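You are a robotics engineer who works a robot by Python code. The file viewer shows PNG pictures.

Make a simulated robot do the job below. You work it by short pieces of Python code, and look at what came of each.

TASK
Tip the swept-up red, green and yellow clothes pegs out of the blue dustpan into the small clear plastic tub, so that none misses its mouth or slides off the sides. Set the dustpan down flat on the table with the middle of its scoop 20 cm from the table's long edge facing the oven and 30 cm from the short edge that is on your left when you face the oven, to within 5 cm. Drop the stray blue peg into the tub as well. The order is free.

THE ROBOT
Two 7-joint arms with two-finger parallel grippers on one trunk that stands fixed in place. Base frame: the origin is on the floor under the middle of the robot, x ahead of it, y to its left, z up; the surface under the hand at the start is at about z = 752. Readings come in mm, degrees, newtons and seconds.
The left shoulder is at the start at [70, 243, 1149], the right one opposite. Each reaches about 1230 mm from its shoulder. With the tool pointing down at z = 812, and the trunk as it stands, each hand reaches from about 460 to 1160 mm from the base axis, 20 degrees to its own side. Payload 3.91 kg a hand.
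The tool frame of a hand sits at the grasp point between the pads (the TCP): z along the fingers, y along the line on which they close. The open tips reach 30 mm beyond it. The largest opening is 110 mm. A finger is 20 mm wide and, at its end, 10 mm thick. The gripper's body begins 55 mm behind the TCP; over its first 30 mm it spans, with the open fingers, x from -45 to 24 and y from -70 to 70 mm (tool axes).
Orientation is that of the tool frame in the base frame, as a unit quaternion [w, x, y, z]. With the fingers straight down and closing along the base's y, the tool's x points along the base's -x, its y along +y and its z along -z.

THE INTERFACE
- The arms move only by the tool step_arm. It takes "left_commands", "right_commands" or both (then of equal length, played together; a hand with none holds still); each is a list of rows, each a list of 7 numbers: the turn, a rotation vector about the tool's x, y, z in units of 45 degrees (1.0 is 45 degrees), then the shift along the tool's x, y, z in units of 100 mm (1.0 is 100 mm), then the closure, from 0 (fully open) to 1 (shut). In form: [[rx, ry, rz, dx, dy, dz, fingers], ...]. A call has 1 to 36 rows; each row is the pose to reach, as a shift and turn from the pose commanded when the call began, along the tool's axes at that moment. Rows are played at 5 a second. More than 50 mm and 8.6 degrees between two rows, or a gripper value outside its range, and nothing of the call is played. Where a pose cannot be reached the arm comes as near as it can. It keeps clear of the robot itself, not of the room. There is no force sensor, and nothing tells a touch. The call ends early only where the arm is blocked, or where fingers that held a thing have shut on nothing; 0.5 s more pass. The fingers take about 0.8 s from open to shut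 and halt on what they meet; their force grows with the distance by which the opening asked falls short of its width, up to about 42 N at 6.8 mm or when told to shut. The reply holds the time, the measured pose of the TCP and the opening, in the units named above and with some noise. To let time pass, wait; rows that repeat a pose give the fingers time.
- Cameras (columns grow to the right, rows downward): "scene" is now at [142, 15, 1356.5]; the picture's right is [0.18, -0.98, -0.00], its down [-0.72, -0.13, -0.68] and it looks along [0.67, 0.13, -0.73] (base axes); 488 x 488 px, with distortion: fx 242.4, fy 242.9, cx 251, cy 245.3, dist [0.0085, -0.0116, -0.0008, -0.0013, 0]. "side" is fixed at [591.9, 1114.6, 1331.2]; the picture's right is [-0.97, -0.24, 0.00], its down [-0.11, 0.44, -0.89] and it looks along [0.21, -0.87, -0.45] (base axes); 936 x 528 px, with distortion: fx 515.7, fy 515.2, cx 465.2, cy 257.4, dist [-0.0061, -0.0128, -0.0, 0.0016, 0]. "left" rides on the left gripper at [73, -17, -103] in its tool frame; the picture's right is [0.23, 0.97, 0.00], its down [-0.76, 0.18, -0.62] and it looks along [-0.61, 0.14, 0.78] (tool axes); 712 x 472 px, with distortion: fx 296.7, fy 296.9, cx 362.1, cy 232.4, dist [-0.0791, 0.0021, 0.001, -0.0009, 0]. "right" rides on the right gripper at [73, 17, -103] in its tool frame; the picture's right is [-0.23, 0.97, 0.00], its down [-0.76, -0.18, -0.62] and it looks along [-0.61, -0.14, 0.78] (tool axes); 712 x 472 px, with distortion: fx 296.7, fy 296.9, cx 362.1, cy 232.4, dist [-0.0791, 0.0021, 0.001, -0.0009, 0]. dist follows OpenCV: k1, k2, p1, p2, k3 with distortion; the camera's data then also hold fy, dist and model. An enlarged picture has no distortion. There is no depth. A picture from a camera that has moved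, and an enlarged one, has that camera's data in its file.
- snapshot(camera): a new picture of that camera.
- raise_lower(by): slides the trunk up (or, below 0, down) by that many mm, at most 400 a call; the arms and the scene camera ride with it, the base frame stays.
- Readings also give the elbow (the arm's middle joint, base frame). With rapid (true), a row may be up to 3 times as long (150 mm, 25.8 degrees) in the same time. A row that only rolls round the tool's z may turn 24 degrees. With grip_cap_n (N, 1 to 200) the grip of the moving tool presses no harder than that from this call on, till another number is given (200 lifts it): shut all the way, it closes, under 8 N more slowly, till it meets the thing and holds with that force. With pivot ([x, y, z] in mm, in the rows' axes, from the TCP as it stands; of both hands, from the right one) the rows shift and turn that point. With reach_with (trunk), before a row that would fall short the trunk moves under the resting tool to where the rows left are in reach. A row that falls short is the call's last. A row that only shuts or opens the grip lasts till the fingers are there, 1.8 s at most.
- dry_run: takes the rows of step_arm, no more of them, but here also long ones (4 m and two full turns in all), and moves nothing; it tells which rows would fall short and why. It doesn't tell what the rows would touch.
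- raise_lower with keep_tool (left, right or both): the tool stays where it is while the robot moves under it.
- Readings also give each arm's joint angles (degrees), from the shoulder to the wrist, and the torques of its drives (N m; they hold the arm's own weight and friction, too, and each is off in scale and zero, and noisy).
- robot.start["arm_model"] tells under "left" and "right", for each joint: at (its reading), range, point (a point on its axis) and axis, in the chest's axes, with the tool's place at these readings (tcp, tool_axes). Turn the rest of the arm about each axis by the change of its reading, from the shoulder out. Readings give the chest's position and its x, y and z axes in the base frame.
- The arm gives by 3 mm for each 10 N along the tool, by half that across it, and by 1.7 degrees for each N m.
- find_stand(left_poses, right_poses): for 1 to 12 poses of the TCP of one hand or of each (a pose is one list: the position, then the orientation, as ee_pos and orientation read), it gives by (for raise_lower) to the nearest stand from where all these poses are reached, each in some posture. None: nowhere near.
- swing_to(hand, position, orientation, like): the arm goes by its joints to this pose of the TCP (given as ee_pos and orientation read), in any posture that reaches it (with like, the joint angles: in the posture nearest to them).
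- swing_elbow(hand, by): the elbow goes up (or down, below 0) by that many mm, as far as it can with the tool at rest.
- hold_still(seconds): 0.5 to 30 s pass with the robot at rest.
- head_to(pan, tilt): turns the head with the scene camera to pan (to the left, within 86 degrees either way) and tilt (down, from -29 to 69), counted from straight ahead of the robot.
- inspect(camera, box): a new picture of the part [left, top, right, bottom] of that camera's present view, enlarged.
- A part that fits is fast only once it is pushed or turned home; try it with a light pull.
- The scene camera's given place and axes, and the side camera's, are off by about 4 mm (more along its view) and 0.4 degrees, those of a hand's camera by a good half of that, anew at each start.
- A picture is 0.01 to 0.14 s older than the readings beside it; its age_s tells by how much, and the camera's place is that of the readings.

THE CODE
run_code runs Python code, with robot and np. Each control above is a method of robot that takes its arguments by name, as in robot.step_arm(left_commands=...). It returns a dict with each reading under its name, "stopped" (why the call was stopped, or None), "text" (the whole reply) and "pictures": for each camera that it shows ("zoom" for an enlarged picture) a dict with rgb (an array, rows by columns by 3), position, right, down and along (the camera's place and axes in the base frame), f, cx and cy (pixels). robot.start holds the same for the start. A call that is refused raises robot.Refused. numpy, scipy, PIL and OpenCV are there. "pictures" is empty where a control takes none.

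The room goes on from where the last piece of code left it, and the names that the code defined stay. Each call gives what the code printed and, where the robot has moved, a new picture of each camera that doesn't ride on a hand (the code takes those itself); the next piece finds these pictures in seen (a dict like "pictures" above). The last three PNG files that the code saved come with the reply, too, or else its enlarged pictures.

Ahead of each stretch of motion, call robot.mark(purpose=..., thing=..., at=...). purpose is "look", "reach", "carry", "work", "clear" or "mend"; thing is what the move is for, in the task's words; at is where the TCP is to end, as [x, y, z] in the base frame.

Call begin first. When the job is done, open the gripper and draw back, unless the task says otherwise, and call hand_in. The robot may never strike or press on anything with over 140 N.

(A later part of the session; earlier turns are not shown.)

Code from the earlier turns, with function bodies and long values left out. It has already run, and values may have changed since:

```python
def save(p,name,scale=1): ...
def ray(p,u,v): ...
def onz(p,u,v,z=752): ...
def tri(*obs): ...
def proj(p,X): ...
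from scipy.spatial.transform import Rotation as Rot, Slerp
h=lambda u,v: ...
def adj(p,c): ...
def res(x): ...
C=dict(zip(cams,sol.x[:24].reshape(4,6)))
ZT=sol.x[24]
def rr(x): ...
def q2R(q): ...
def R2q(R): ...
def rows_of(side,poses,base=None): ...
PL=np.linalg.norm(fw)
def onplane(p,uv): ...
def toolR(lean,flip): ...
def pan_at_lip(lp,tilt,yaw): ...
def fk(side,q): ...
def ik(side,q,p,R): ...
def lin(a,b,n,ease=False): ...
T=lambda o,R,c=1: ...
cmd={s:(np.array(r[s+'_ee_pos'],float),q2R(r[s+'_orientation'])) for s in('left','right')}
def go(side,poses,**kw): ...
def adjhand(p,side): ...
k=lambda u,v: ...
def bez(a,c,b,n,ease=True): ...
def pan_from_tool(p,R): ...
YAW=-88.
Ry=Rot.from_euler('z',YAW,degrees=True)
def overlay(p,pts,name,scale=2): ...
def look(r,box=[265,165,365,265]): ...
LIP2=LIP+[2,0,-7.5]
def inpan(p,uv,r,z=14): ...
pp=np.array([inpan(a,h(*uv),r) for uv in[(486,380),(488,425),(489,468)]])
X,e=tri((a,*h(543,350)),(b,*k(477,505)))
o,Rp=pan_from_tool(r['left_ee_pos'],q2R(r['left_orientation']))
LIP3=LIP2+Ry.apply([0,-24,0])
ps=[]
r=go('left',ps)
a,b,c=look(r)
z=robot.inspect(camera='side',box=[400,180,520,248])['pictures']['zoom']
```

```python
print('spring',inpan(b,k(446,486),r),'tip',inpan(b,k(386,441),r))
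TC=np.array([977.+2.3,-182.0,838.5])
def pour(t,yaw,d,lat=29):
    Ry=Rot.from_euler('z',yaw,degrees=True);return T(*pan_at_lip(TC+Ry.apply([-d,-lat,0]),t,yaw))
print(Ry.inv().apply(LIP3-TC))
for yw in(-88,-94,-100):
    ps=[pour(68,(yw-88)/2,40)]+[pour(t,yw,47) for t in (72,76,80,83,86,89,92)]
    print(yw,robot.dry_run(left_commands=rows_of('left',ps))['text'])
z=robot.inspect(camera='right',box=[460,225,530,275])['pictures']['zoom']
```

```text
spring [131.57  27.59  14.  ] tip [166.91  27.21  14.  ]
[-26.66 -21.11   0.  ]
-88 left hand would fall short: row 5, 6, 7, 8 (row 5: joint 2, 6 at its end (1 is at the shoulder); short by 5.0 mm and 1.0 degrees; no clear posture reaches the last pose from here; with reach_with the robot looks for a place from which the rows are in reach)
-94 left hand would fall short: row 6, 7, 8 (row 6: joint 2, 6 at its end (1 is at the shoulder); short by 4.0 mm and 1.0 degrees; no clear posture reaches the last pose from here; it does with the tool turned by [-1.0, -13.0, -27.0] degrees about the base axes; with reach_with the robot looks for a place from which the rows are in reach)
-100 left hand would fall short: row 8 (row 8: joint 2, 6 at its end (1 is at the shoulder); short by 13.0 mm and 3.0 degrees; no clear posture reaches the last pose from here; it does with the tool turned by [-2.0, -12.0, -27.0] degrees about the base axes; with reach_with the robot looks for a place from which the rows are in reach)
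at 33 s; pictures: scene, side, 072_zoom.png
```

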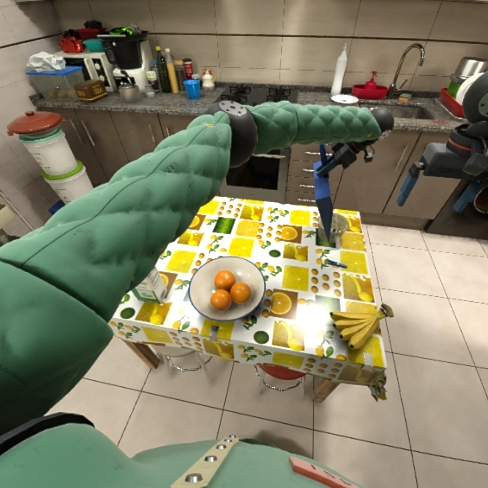

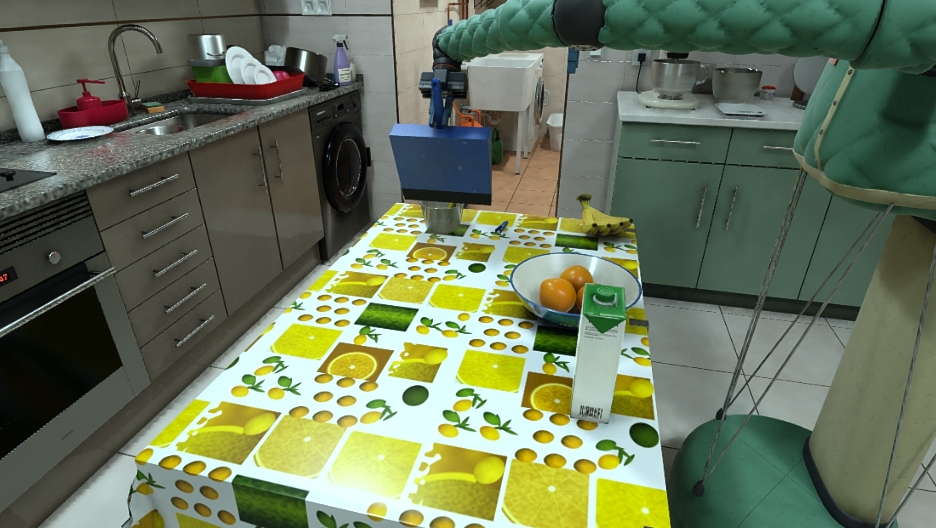

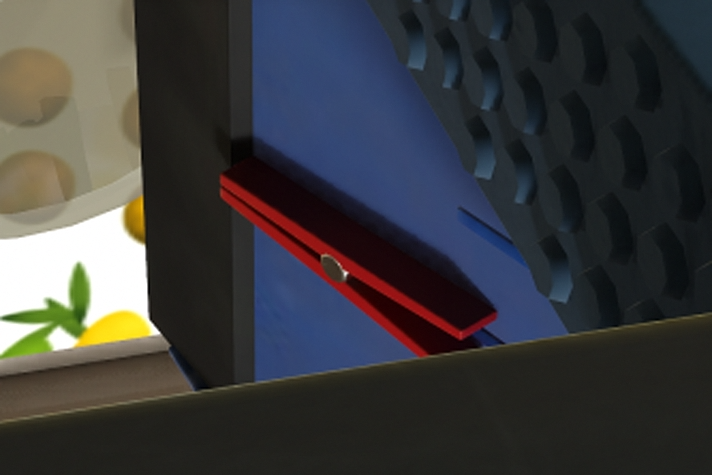

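```python
ps=[];n=14
for i in range(1,n+1):
    s=min(1,i/7);s=s*s*(3-2*s)
    ps.append(pour(66+12*(i/n)**1.2,-88-7*i/n,26.7+(44-26.7)*s,21.1+(28-21.1)*s))
robot.mark(purpose='work',thing='tip the red peg out of the dustpan into the tub',at=[float(v) for v in ps[-1][0]])
r=go('left',ps)
a,b,c=look(r)
z=robot.inspect(camera='side',box=[400,180,520,248])['pictures']['zoom'];save(z,'c.png')
```

```text
t 36.6 stopped None pos [ 953.4 -127.2 1088.8] err [-2.4  -1.58 -0.24] rot err [-0.15 -0.06  0.1 ] w 21.8 elbow [588.5, 89.9, 1318.0] q [92.5, -12.8, -111.8, 40.3, -107.4, 113.8, -48.0] tq [61.93, -4.22, 13.1, -5.61, -1.62, 0.1, 0.62]
lip [ 953.13 -137.95  838.28] [-94.55  77.86   0.36]
at 37 s; pictures: scene, side, a.png, b.png, c.png
```

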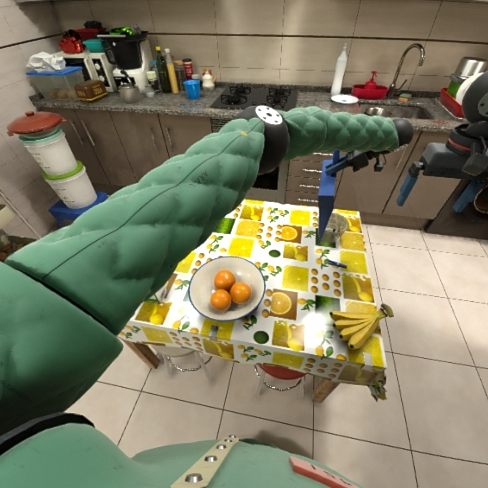

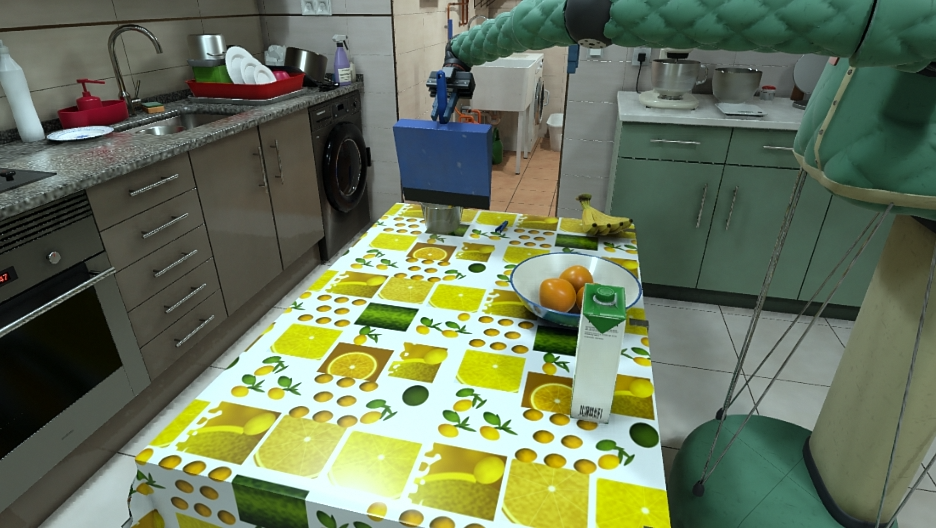

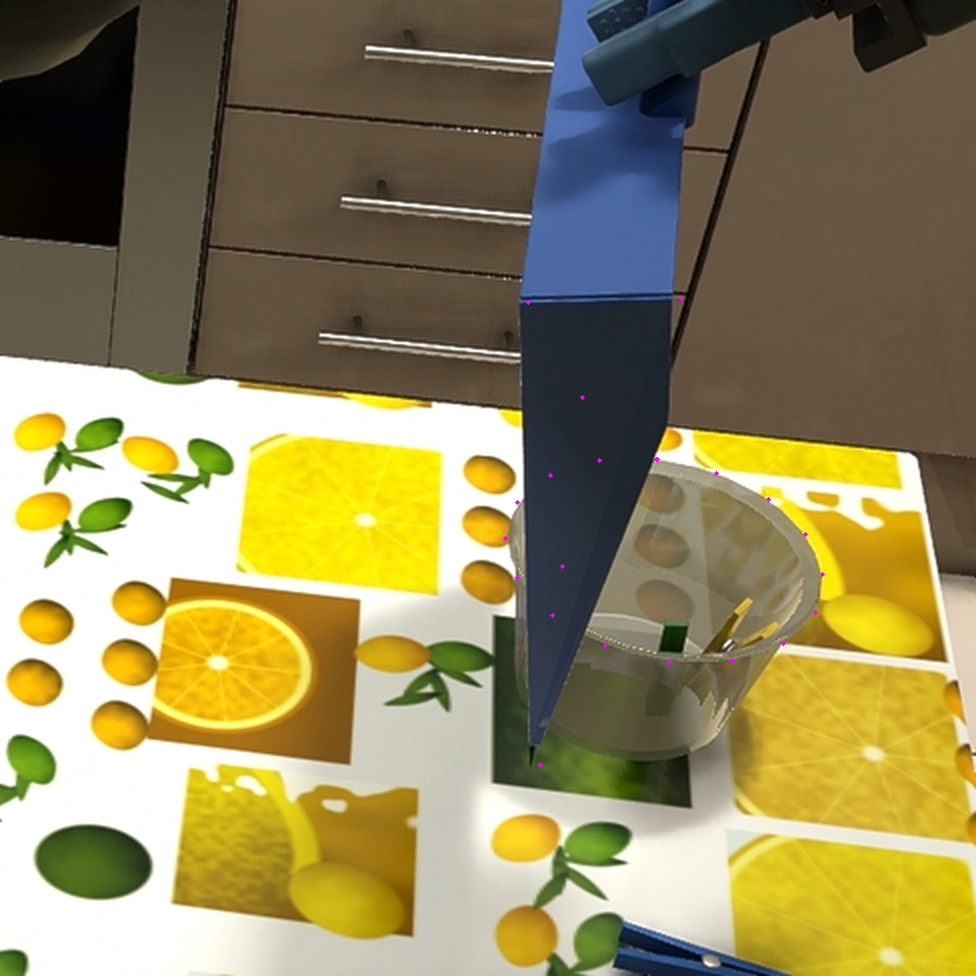

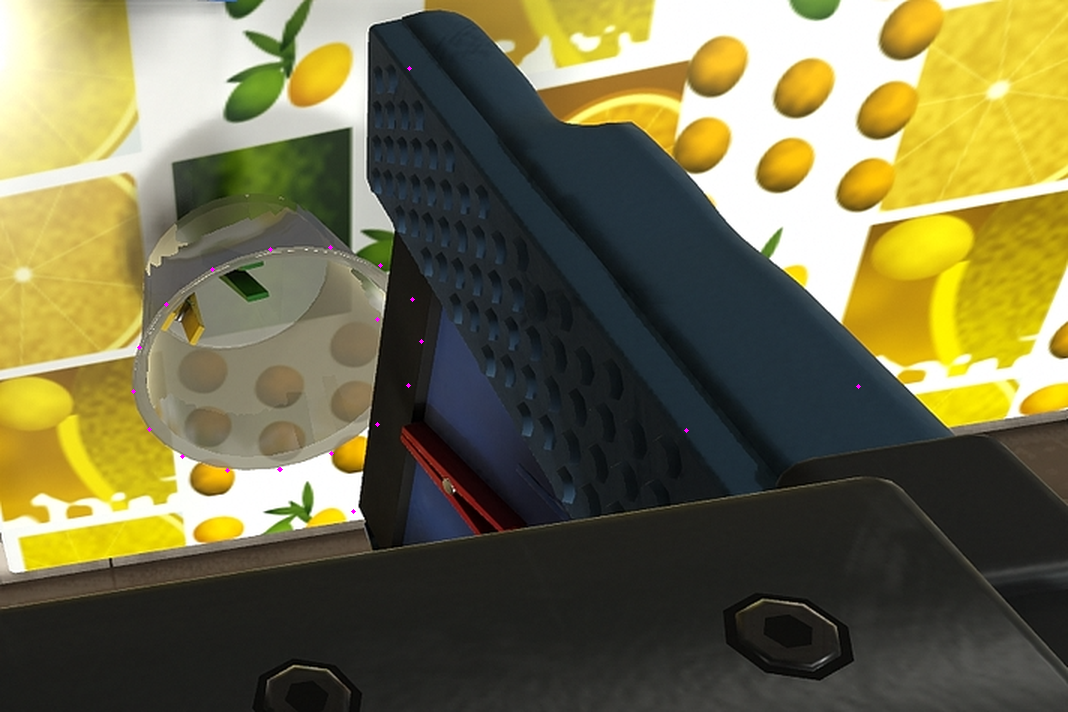

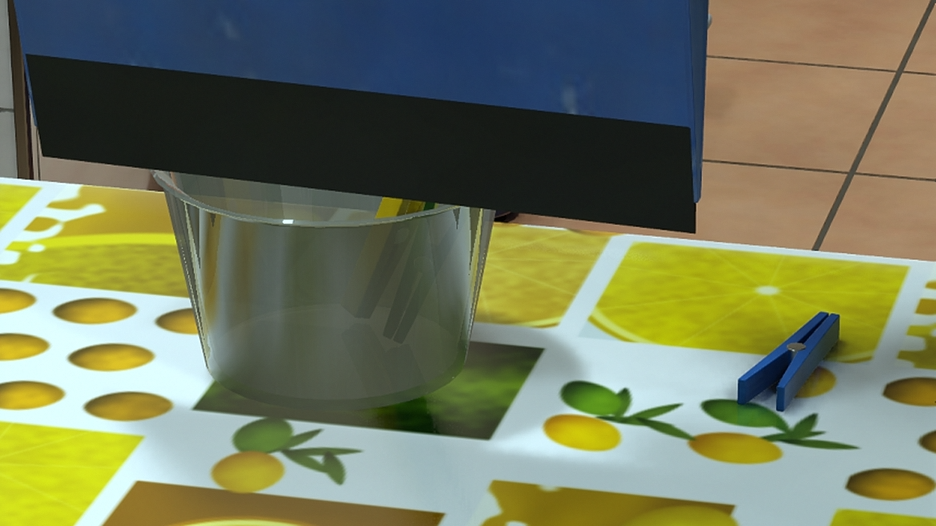

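```python
a,b,c=look(r)
ps=[];n=12
for i in range(1,n+1):
    ps.append(pour(78+8*i/n,-95-3*min(1,i/8),44+1*min(1,i/4),28))
print(robot.dry_run(left_commands=rows_of('left',ps))['text'])
print(inpan(b,k(449,486),r),inpan(b,k(402,438),r))
```

```text
lip [ 953.13 -137.95  838.28] [-94.55  77.86   0.36]
every row is in reach
[128.72  22.35  14.  ] [164.13  25.27  14.  ]
at 37 s; pictures: scene, side, a.png, b.png, c.png
```

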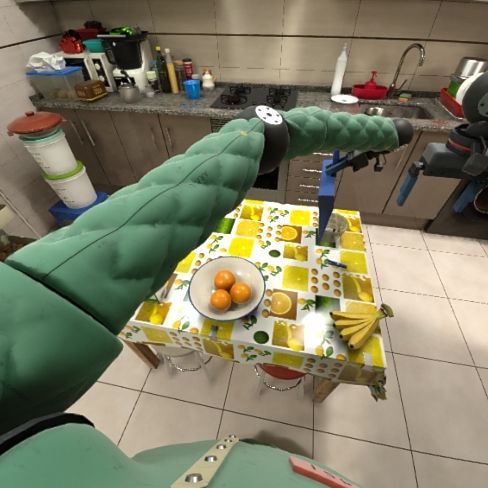

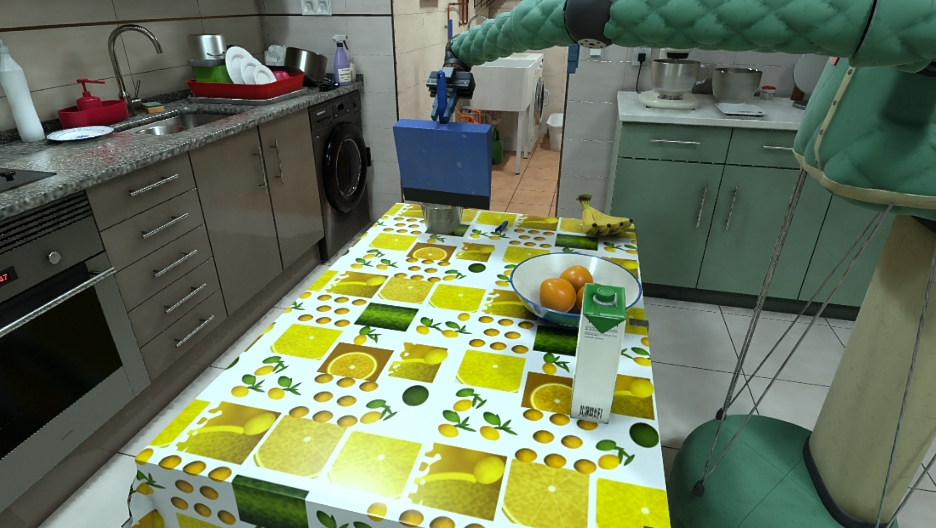

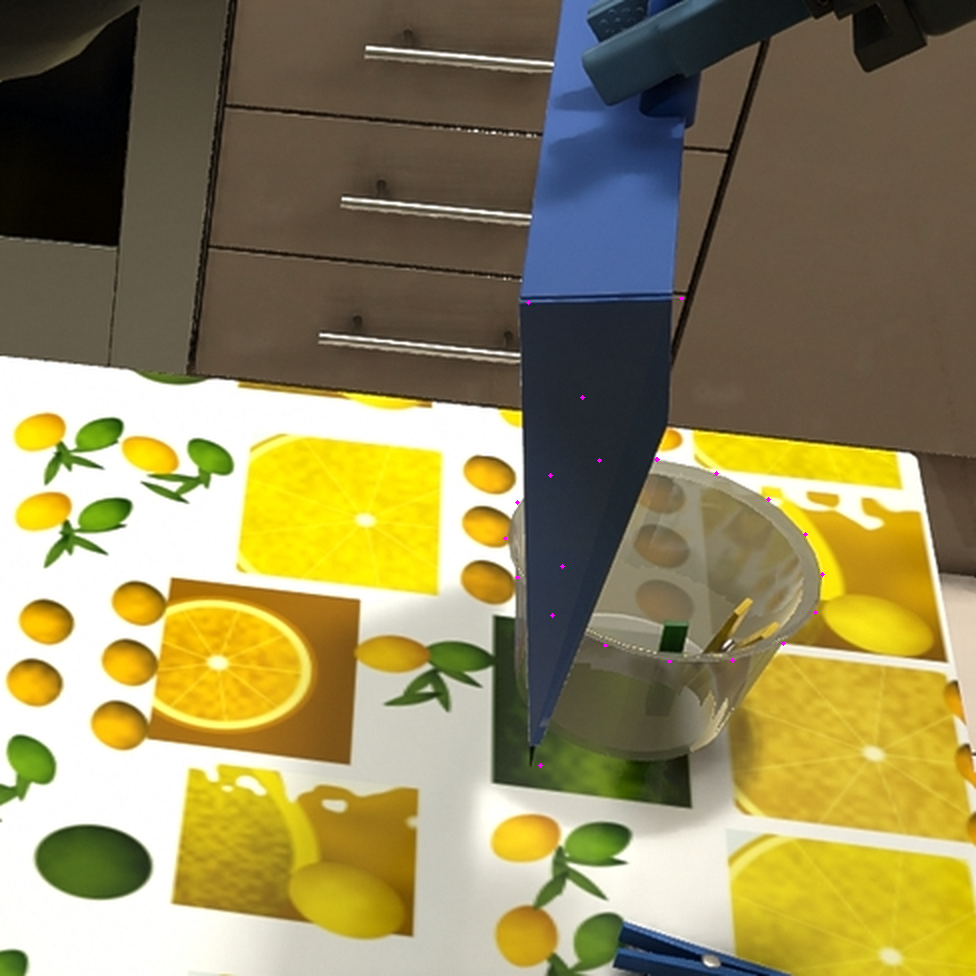

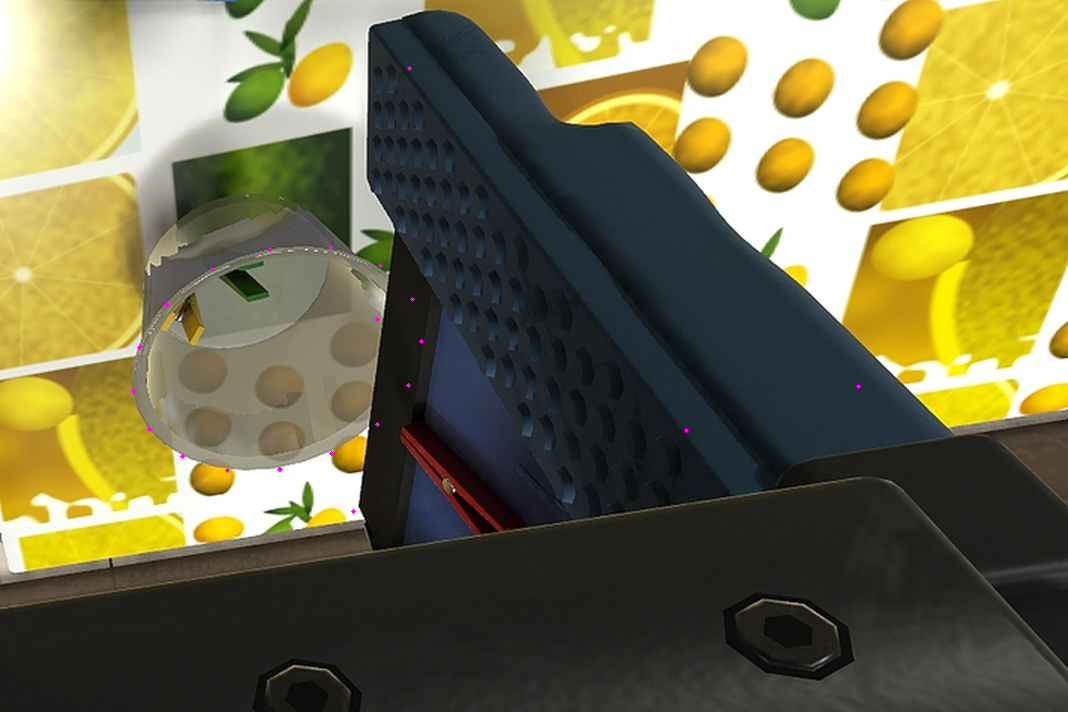

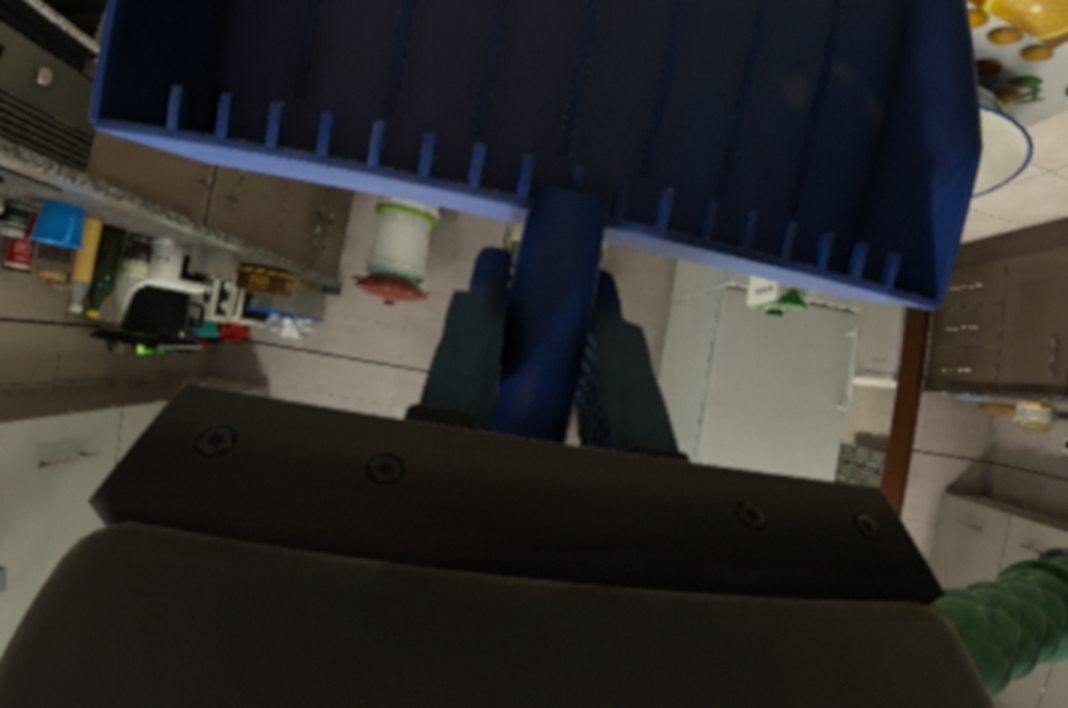

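```python
ps=[pour(78+8*i/n,-95-3*min(1,i/8),44-1*min(1,i/4),28) for i in range(1,n+1)]
robot.mark(purpose='work',thing='tip the red peg out of the dustpan into the tub',at=[float(v) for v in ps[-1][0]])
r=go('left',ps)
a,b,c=look(r)
z=robot.inspect(camera='side',box=[400,180,520,248])['pictures']['zoom'];save(z,'c.png')
```

```text
t 39.5 stopped None pos [ 951.8 -159.3 1087.5] err [-1.98  0.78 -0.51] rot err [-0.03 -0.14 -0.13] w 21.8 elbow [568.0, 30.5, 1300.8] q [90.9, -19.7, -117.2, 32.1, -111.5, 114.8, -54.1] tq [60.22, -4.84, 10.7, -6.57, -1.71, 0.24, 0.72]
lip [ 956.23 -134.87  837.99] [-96.13  85.99   2.01]
at 39 s; pictures: scene, side, a.png, b.png, c.png
```

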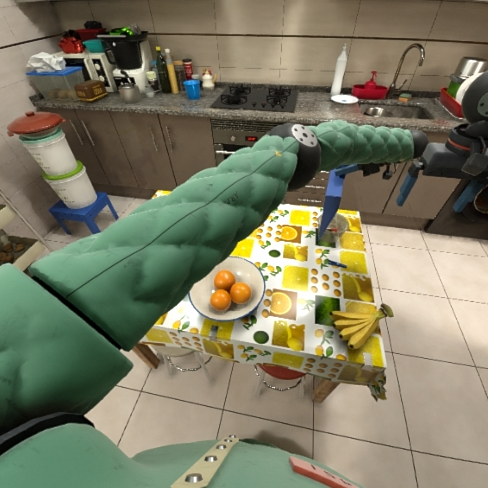

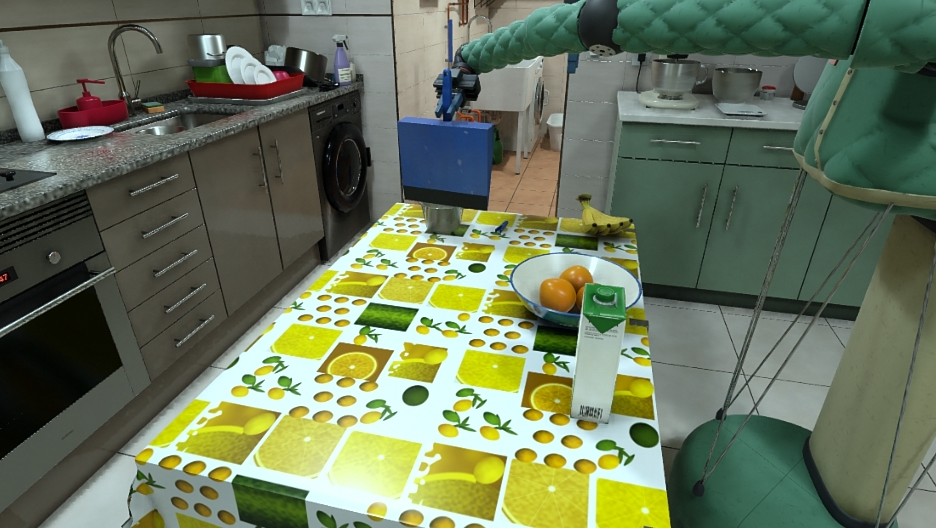

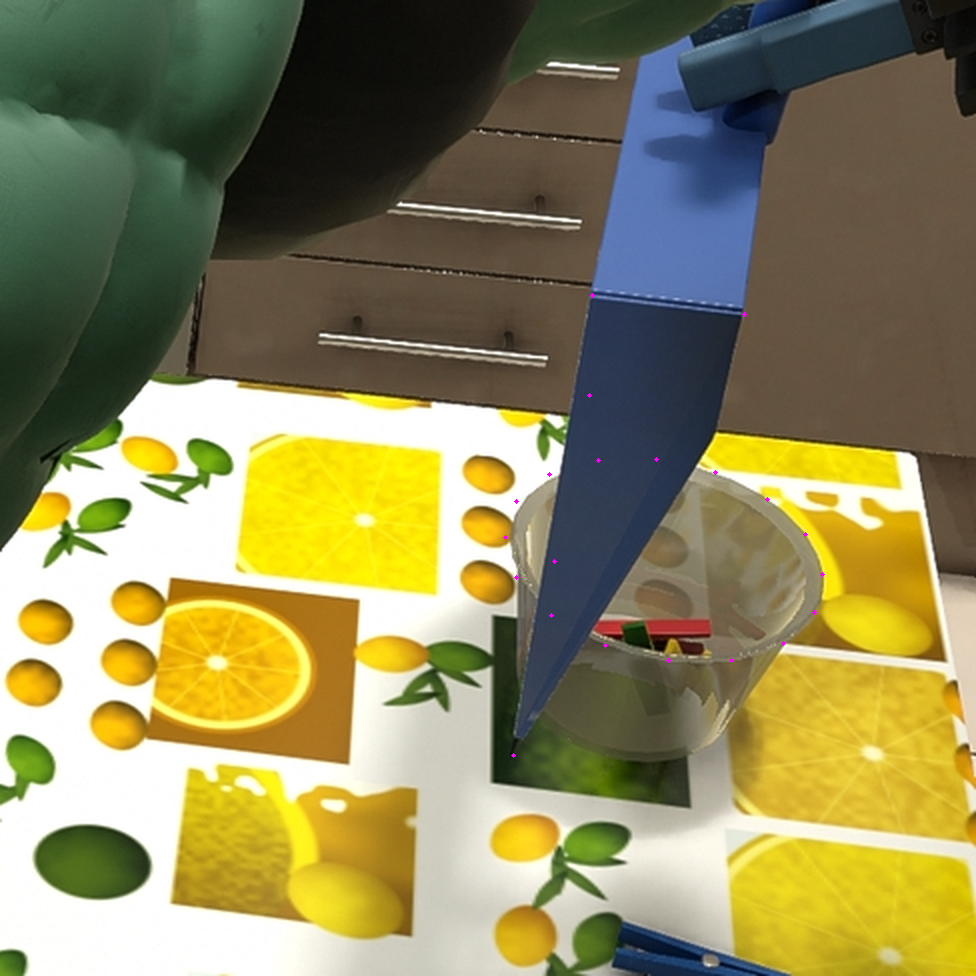

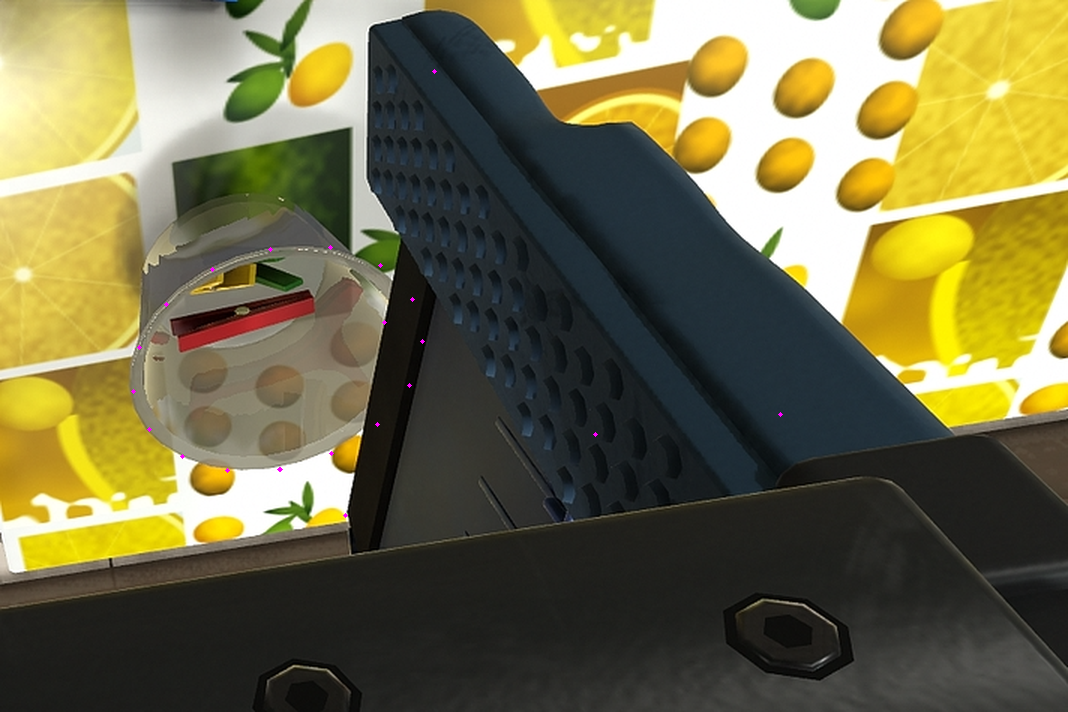

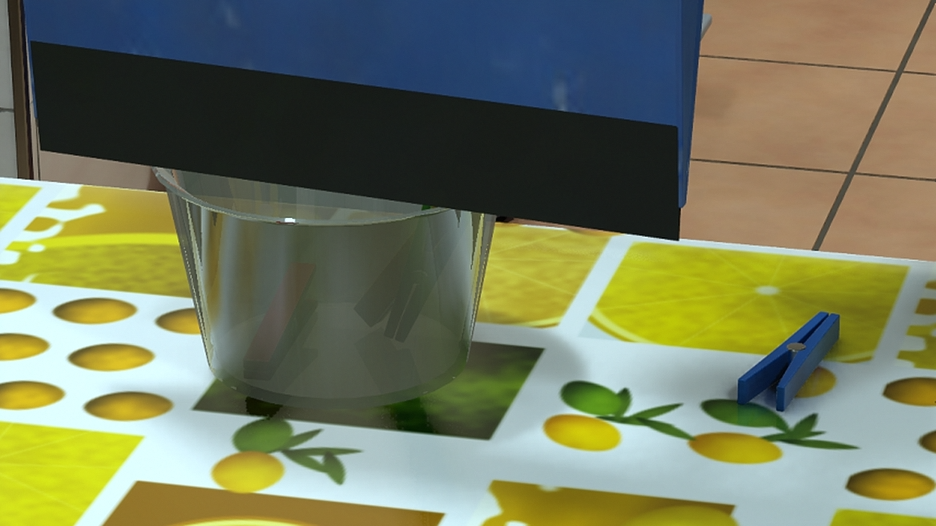

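```python
GOAL=np.array([974.,425.,ZT-0.5]);YF=-75.
Rf=Rot.from_euler('z',YF,degrees=True);lf=GOAL+[1.5,0,0]+Rf.apply([PL/2,0,0])
o,Rp=pan_from_tool(*cmd['left']);l0=o+Rp.apply([PL,0,0])
N=400;dense=[];lips=[]
for s in np.linspace(0,1,N):
    q=[l0,l0+[0,50,70],lf+[0,-30,150],lf]
    while len(q)>1:q=[q[j]*(1-s)+q[j+1]*s for j in range(len(q)-1)]
    u=min(1,s/.85);u=1-(1-u)**1.5
    dense.append(T(*pan_at_lip(q[0],86*(1-u),-98+(YF+98)*u)));lips.append(np.r_[q[0],86*(1-u)])
def resample(dense,n,prof=None):
    d=np.r_[0,np.cumsum([max(np.linalg.norm(b[0]-a[0]),np.degrees((a[1].inv()*b[1]).magnitude())*5.8) for a,b in zip(dense,dense[1:])])]
    v=np.minimum(1,np.minimum((np.arange(n)+.7)/4,((n-np.arange(n)-.2)/8)**1.3));c=np.cumsum(v)/v.sum()*d[-1]
    return [int(np.argmin(abs(d-x))) for x in c],d[-1]/v.sum()
idx,vm=resample(dense,28);print(vm);print(np.array(lips)[idx].round())
ps=[dense[i] for i in idx]
dr=robot.dry_run(left_commands=rows_of('left',ps))['text'];print(dr)
if 'every row' in dr and vm<47:
    robot.mark(purpose='carry',thing='blue dustpan, to its place on the table',at=[float(v) for v in ps[-1][0]])
    r=go('left',ps)
    o,Rp=pan_from_tool(r['left_ee_pos'],q2R(r['left_orientation']))
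    pts=o+Rp.apply([[0,-122,0],[0,122,0],[0,122,48],[0,-122,48],[PL,121,0],[PL,-121,0],[PL/2,0,0]]);print(pts)
    a=adj(robot.inspect(camera='side',box=[180,270,480,440])['pictures']['zoom'],C['d']);overlay(a,pts,'a.png',1)
    c=robot.snapshot(camera='left')['pictures']['left'];save(c,'c.png',1.5)
```

```text
37.65511310525727
[[ 958. -134.  840.   85.]
 [ 958. -131.  844.   82.]
 [ 958. -125.  849.   78.]
 [ 959. -115.  856.   73.]
 [ 960. -101.  862.   67.]
 [ 961.  -86.  867.   62.]
 [ 963.  -68.  872.   56.]
 [ 964.  -51.  875.   52.]
 [ 966.  -31.  878.   47.]
 [ 969.  -10.  880.   43.]
 [ 971.   12.  881.   38.]
 [ 973.   34.  882.   34.]
 [ 976.   57.  881.   30.]
 [ 978.   81.  880.   26.]
 [ 981.  106.  877.   22.]
 [ 984.  131.  874.   18.]
 [ 987.  157.  869.   14.]
 [ 990.  183.  862.   11.]
 [ 993.  210.  853.    7.]
 [ 995.  236.  842.    4.]
 [ 998.  261.  829.    2.]
 [1000.  282.  814.    0.]
 [1002.  299.  797.    0.]
 [1003.  310.  781.    0.]
 [1003.  316.  768.    0.]
 [1003.  319.  759.    0.]
 [1003.  320.  754.    0.]
 [1003.  321.  752.    0.]]
every row is in reach
t 45.3 stopped None pos [937.7 562.9 796.4] err [-1.4   3.31  2.2 ] rot err [-0.11 -0.1  -0.46] w 21.8 elbow [437.5, 605.5, 1141.2] q [64.4, 45.8, -80.5, 45.8, -67.8, 66.5, -86.7] tq [47.02, 8.97, 13.18, -0.16, -0.81, -0.72, 0.63]
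[[ 827.95  501.61  754.14]
 [1064.13  562.87  754.43]
 [1064.05  562.97  802.43]
 [ 827.86  501.7   802.14]
 [1117.27  354.03  754.92]
 [ 883.03  293.26  754.64]
 [ 973.09  427.94  754.53]]
at 45 s; pictures: scene, side, a.png, c.png
```

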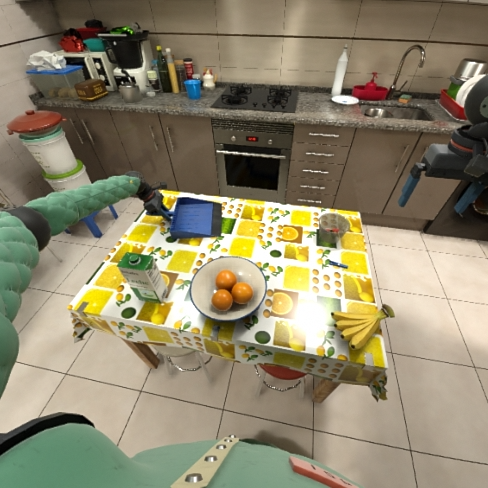

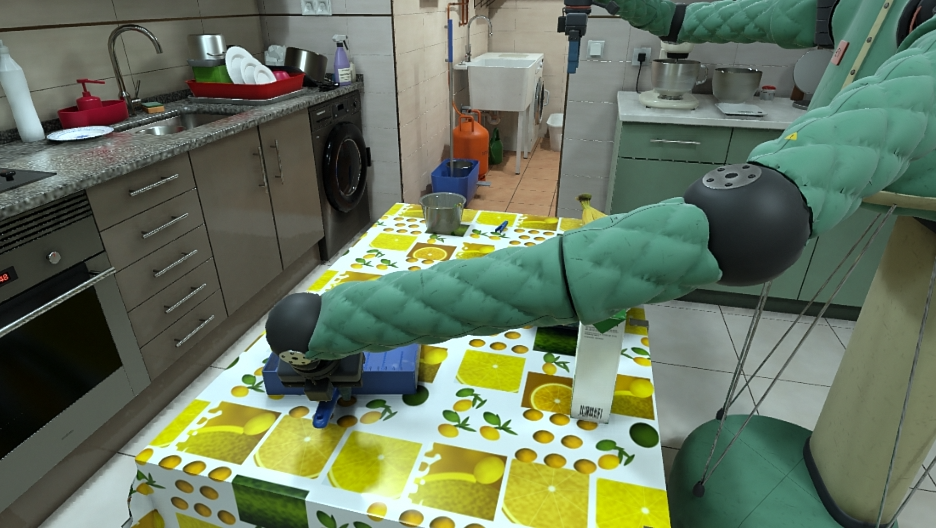

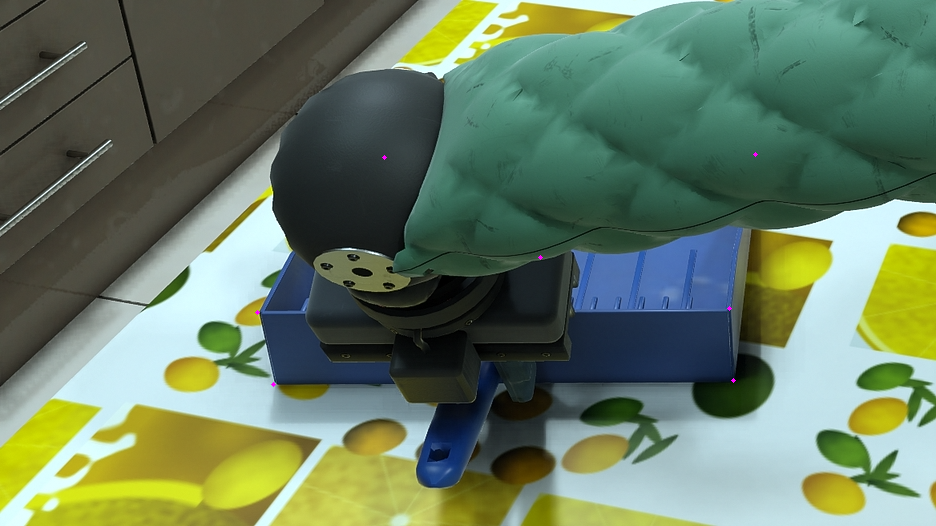

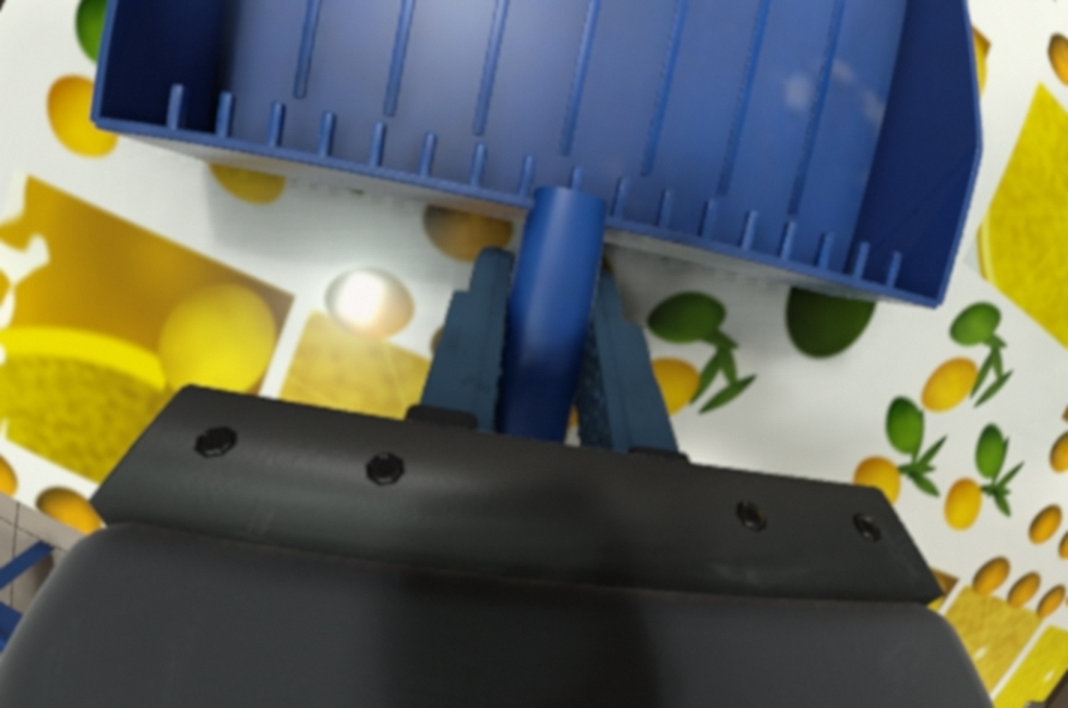

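```python
p,R=cmd['left'];p=p+[0,0,-2.5]
r=go('left',[(p,R,1)])
end=p+np.array([-90,40,230.])
robot.mark(purpose='clear',thing='blue dustpan',at=[float(v) for v in end])
r=go('left',[(p,R,.5)]+bez((p,R,.5),[p-R.apply([0,0,130])],(end,R,0),10))
a=adj(robot.inspect(camera='side',box=[110,290,470,500])['pictures']['zoom'],C['d']);save(a,'a.png',1)
b=adj(robot.inspect(camera='scene',box=[135,165,235,265])['pictures']['zoom'],C['s']);save(b,'b.png',2)
c=adjhand(robot.inspect(camera='right',box=[390,110,510,260])['pictures']['zoom'],'right');save(c,'c.png',2)
```

```text
t 46.0 stopped None pos [939.3 562.6 794.9] err [0.2  3.01 3.2 ] rot err [-0.6  -0.28 -0.26] w 21.8 elbow [435.3, 602.9, 1139.8] q [64.1, 45.6, -80.1, 45.2, -67.2, 66.6, -87.4] tq [41.59, 7.37, 11.31, 0.6, -1.43, -0.84, 0.76]
t 49.8 stopped None pos [ 846.8  599.7 1021.7] err [-2.3   0.11  0.  ] rot err [0.18 0.09 0.18] w 108.8 elbow [315.7, 718.8, 1245.7] q [74.3, 65.7, -79.1, 74.7, -70.0, 74.8, -71.3] tq [39.26, 5.33, 19.38, 1.05, -0.45, -0.68, 0.65]
at 50 s; pictures: scene, side, a.png, b.png, c.png
```

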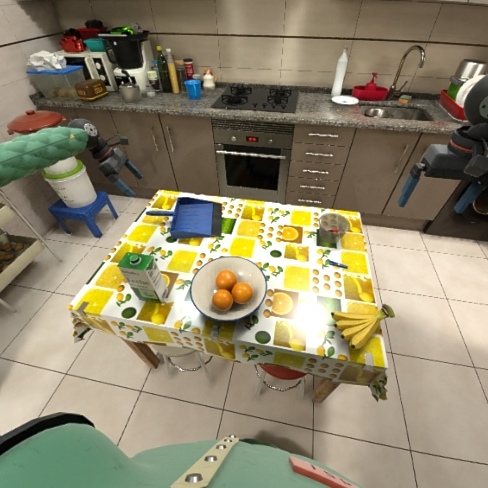

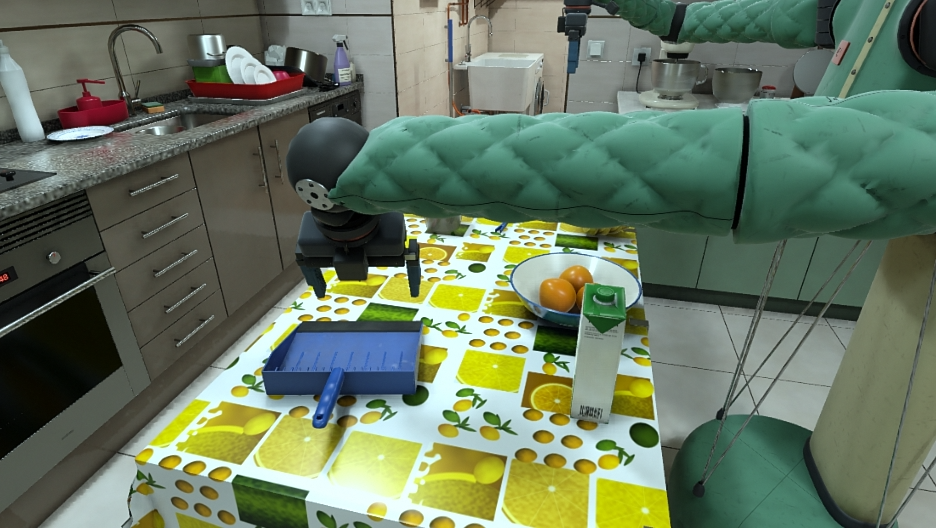

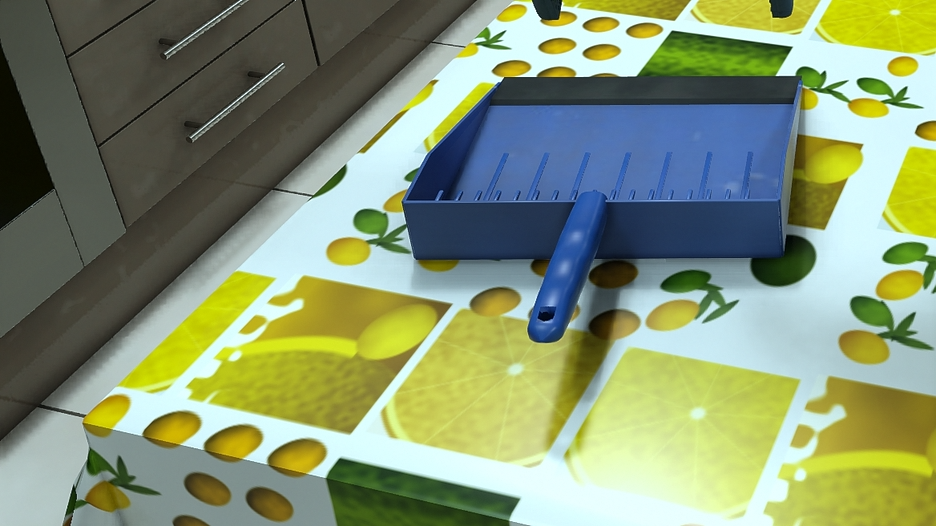

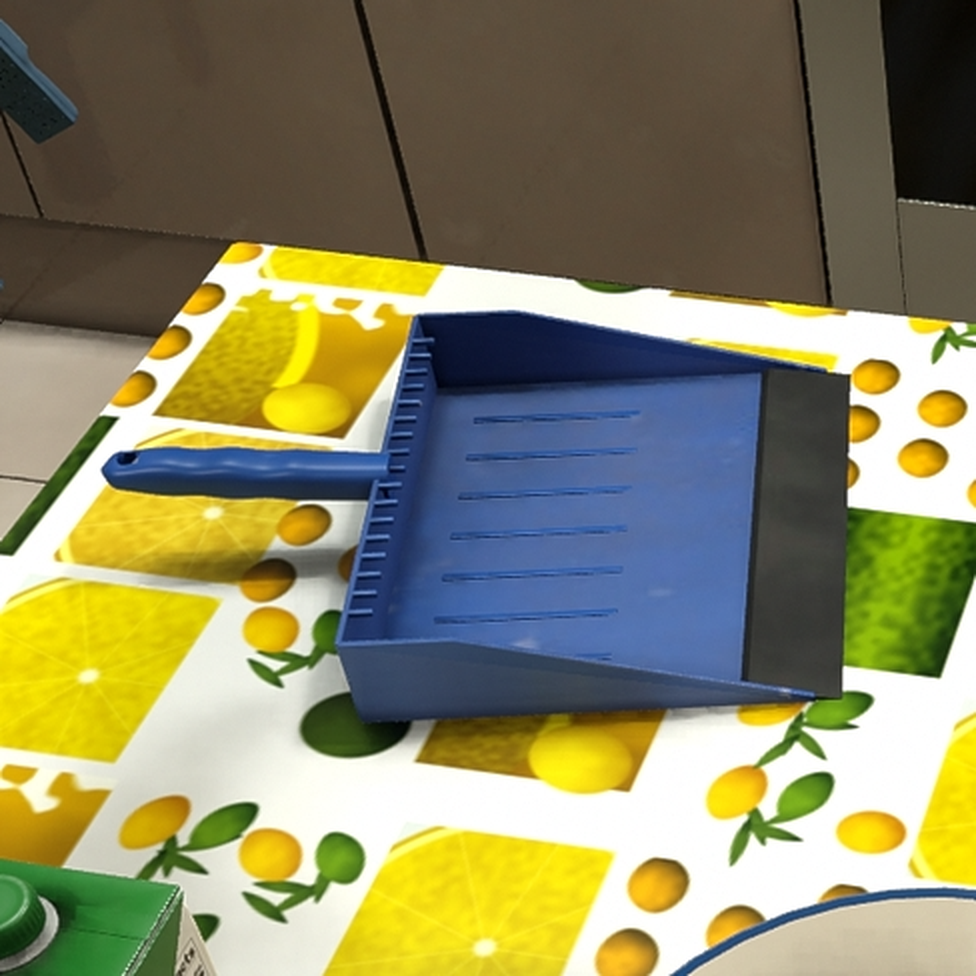

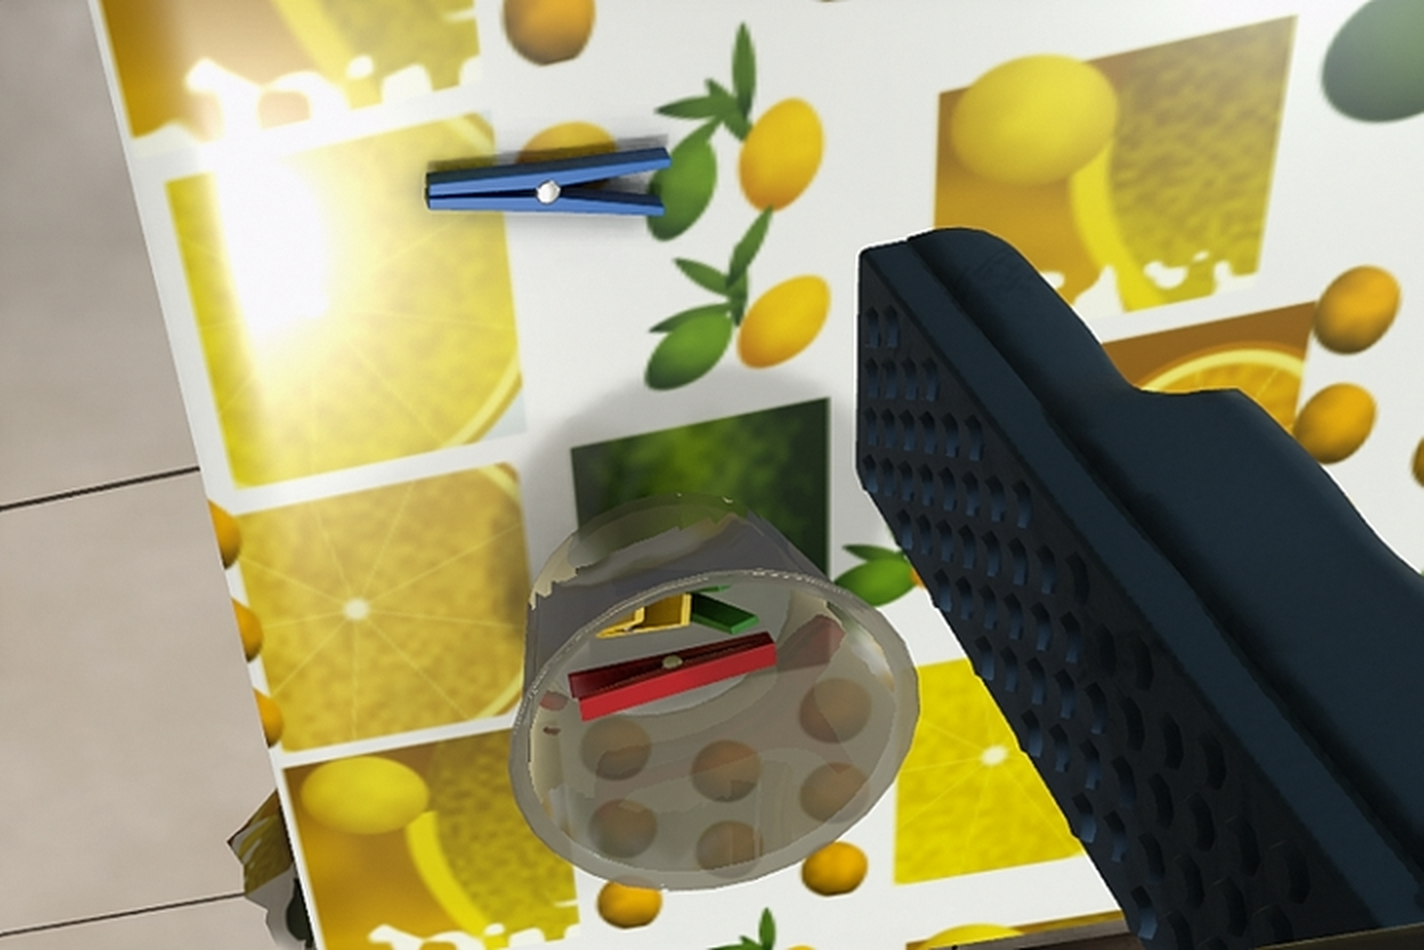

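```python
cs=np.array([onz(a,*uv,ZT) for uv in[(414,259),(785,257),(802,76),(503,77)]]);print(cs,cs.mean(0))
print('far edge',[onz(a,*uv,ZT)[:2] for uv in[(312,195),(466,46),(120,382)]],'left edge',[onz(a,*uv,ZT)[:2] for uv in[(150,438),(327,478)]])
print('scene corner',onz(b,*h(232,242),ZT),onz(b,*h(364,722),ZT),onz(b,*h(850,375),ZT))
print('blue',onz(c,*h(548,190),762.3))
ax=np.array([.18,.984,0]);ax/=np.linalg.norm(ax)
def downR(x):
    x=np.array(x,float);x/=np.linalg.norm(x);z=np.array([0,0,-1.]);return Rot.from_matrix(np.stack([x,np.cross(z,x),z],1))
Rb=downR(-ax);PB=np.array([809.8,-210.5,784.])
cmd['right']=(np.array(r['right_ee_pos'],float),q2R(r['right_orientation']))
hov=(PB+[0,0,60],Rb,.6)
ps=bez((*cmd['right'],0),[PB+[0,0,200]],hov,17)
dr=robot.dry_run(right_commands=rows_of('right',ps+[(PB,Rb,.6),(PB+[0,0,120],Rb,1),(np.array([977,-182,890.]),Rb,1),(np.array([977,-182,835.]),Rb,1)]))['text'];print(dr)
if 'every row' in dr:
    robot.mark(purpose='reach',thing='stray blue peg',at=[float(v) for v in PB])
    r=go('right',ps)
    R1=robot.snapshot(camera='right')['pictures']['right'];save(R1,'R1.png',2)
```

```text
[[1065.65  560.91  752.51]
 [ 827.17  500.67  752.51]
 [ 882.75  292.21  752.51]
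 [1119.19  351.47  752.51]] [973.69 426.31 752.51]
far edge [array([1173.98,  519.25]), array([1173.87,  316.33]), array([1173.35,  695.85])] left edge [array([1125.55,  725.96]), array([1012.27,  725.74])]
scene corner [1171.09  726.37  752.51] [827.84 500.59 752.51] [1116.77  353.14  752.51]
blue [ 807.63 -211.95  762.3 ]
every row is in reach
t 54.3 stopped None pos [ 809.4 -212.4  845.5] err [-0.4 -1.9  1.5] rot err [-0.26 -0.22 -0.18] w 45.0 elbow [459.7, -573.8, 1134.4] q [65.7, 41.5, -83.9, 92.1, 70.8, -80.2, -28.1] tq [45.81, 7.05, 20.12, 4.86, 0.37, -0.08, -0.25]
at 54 s; pictures: scene, side, R1.png
```

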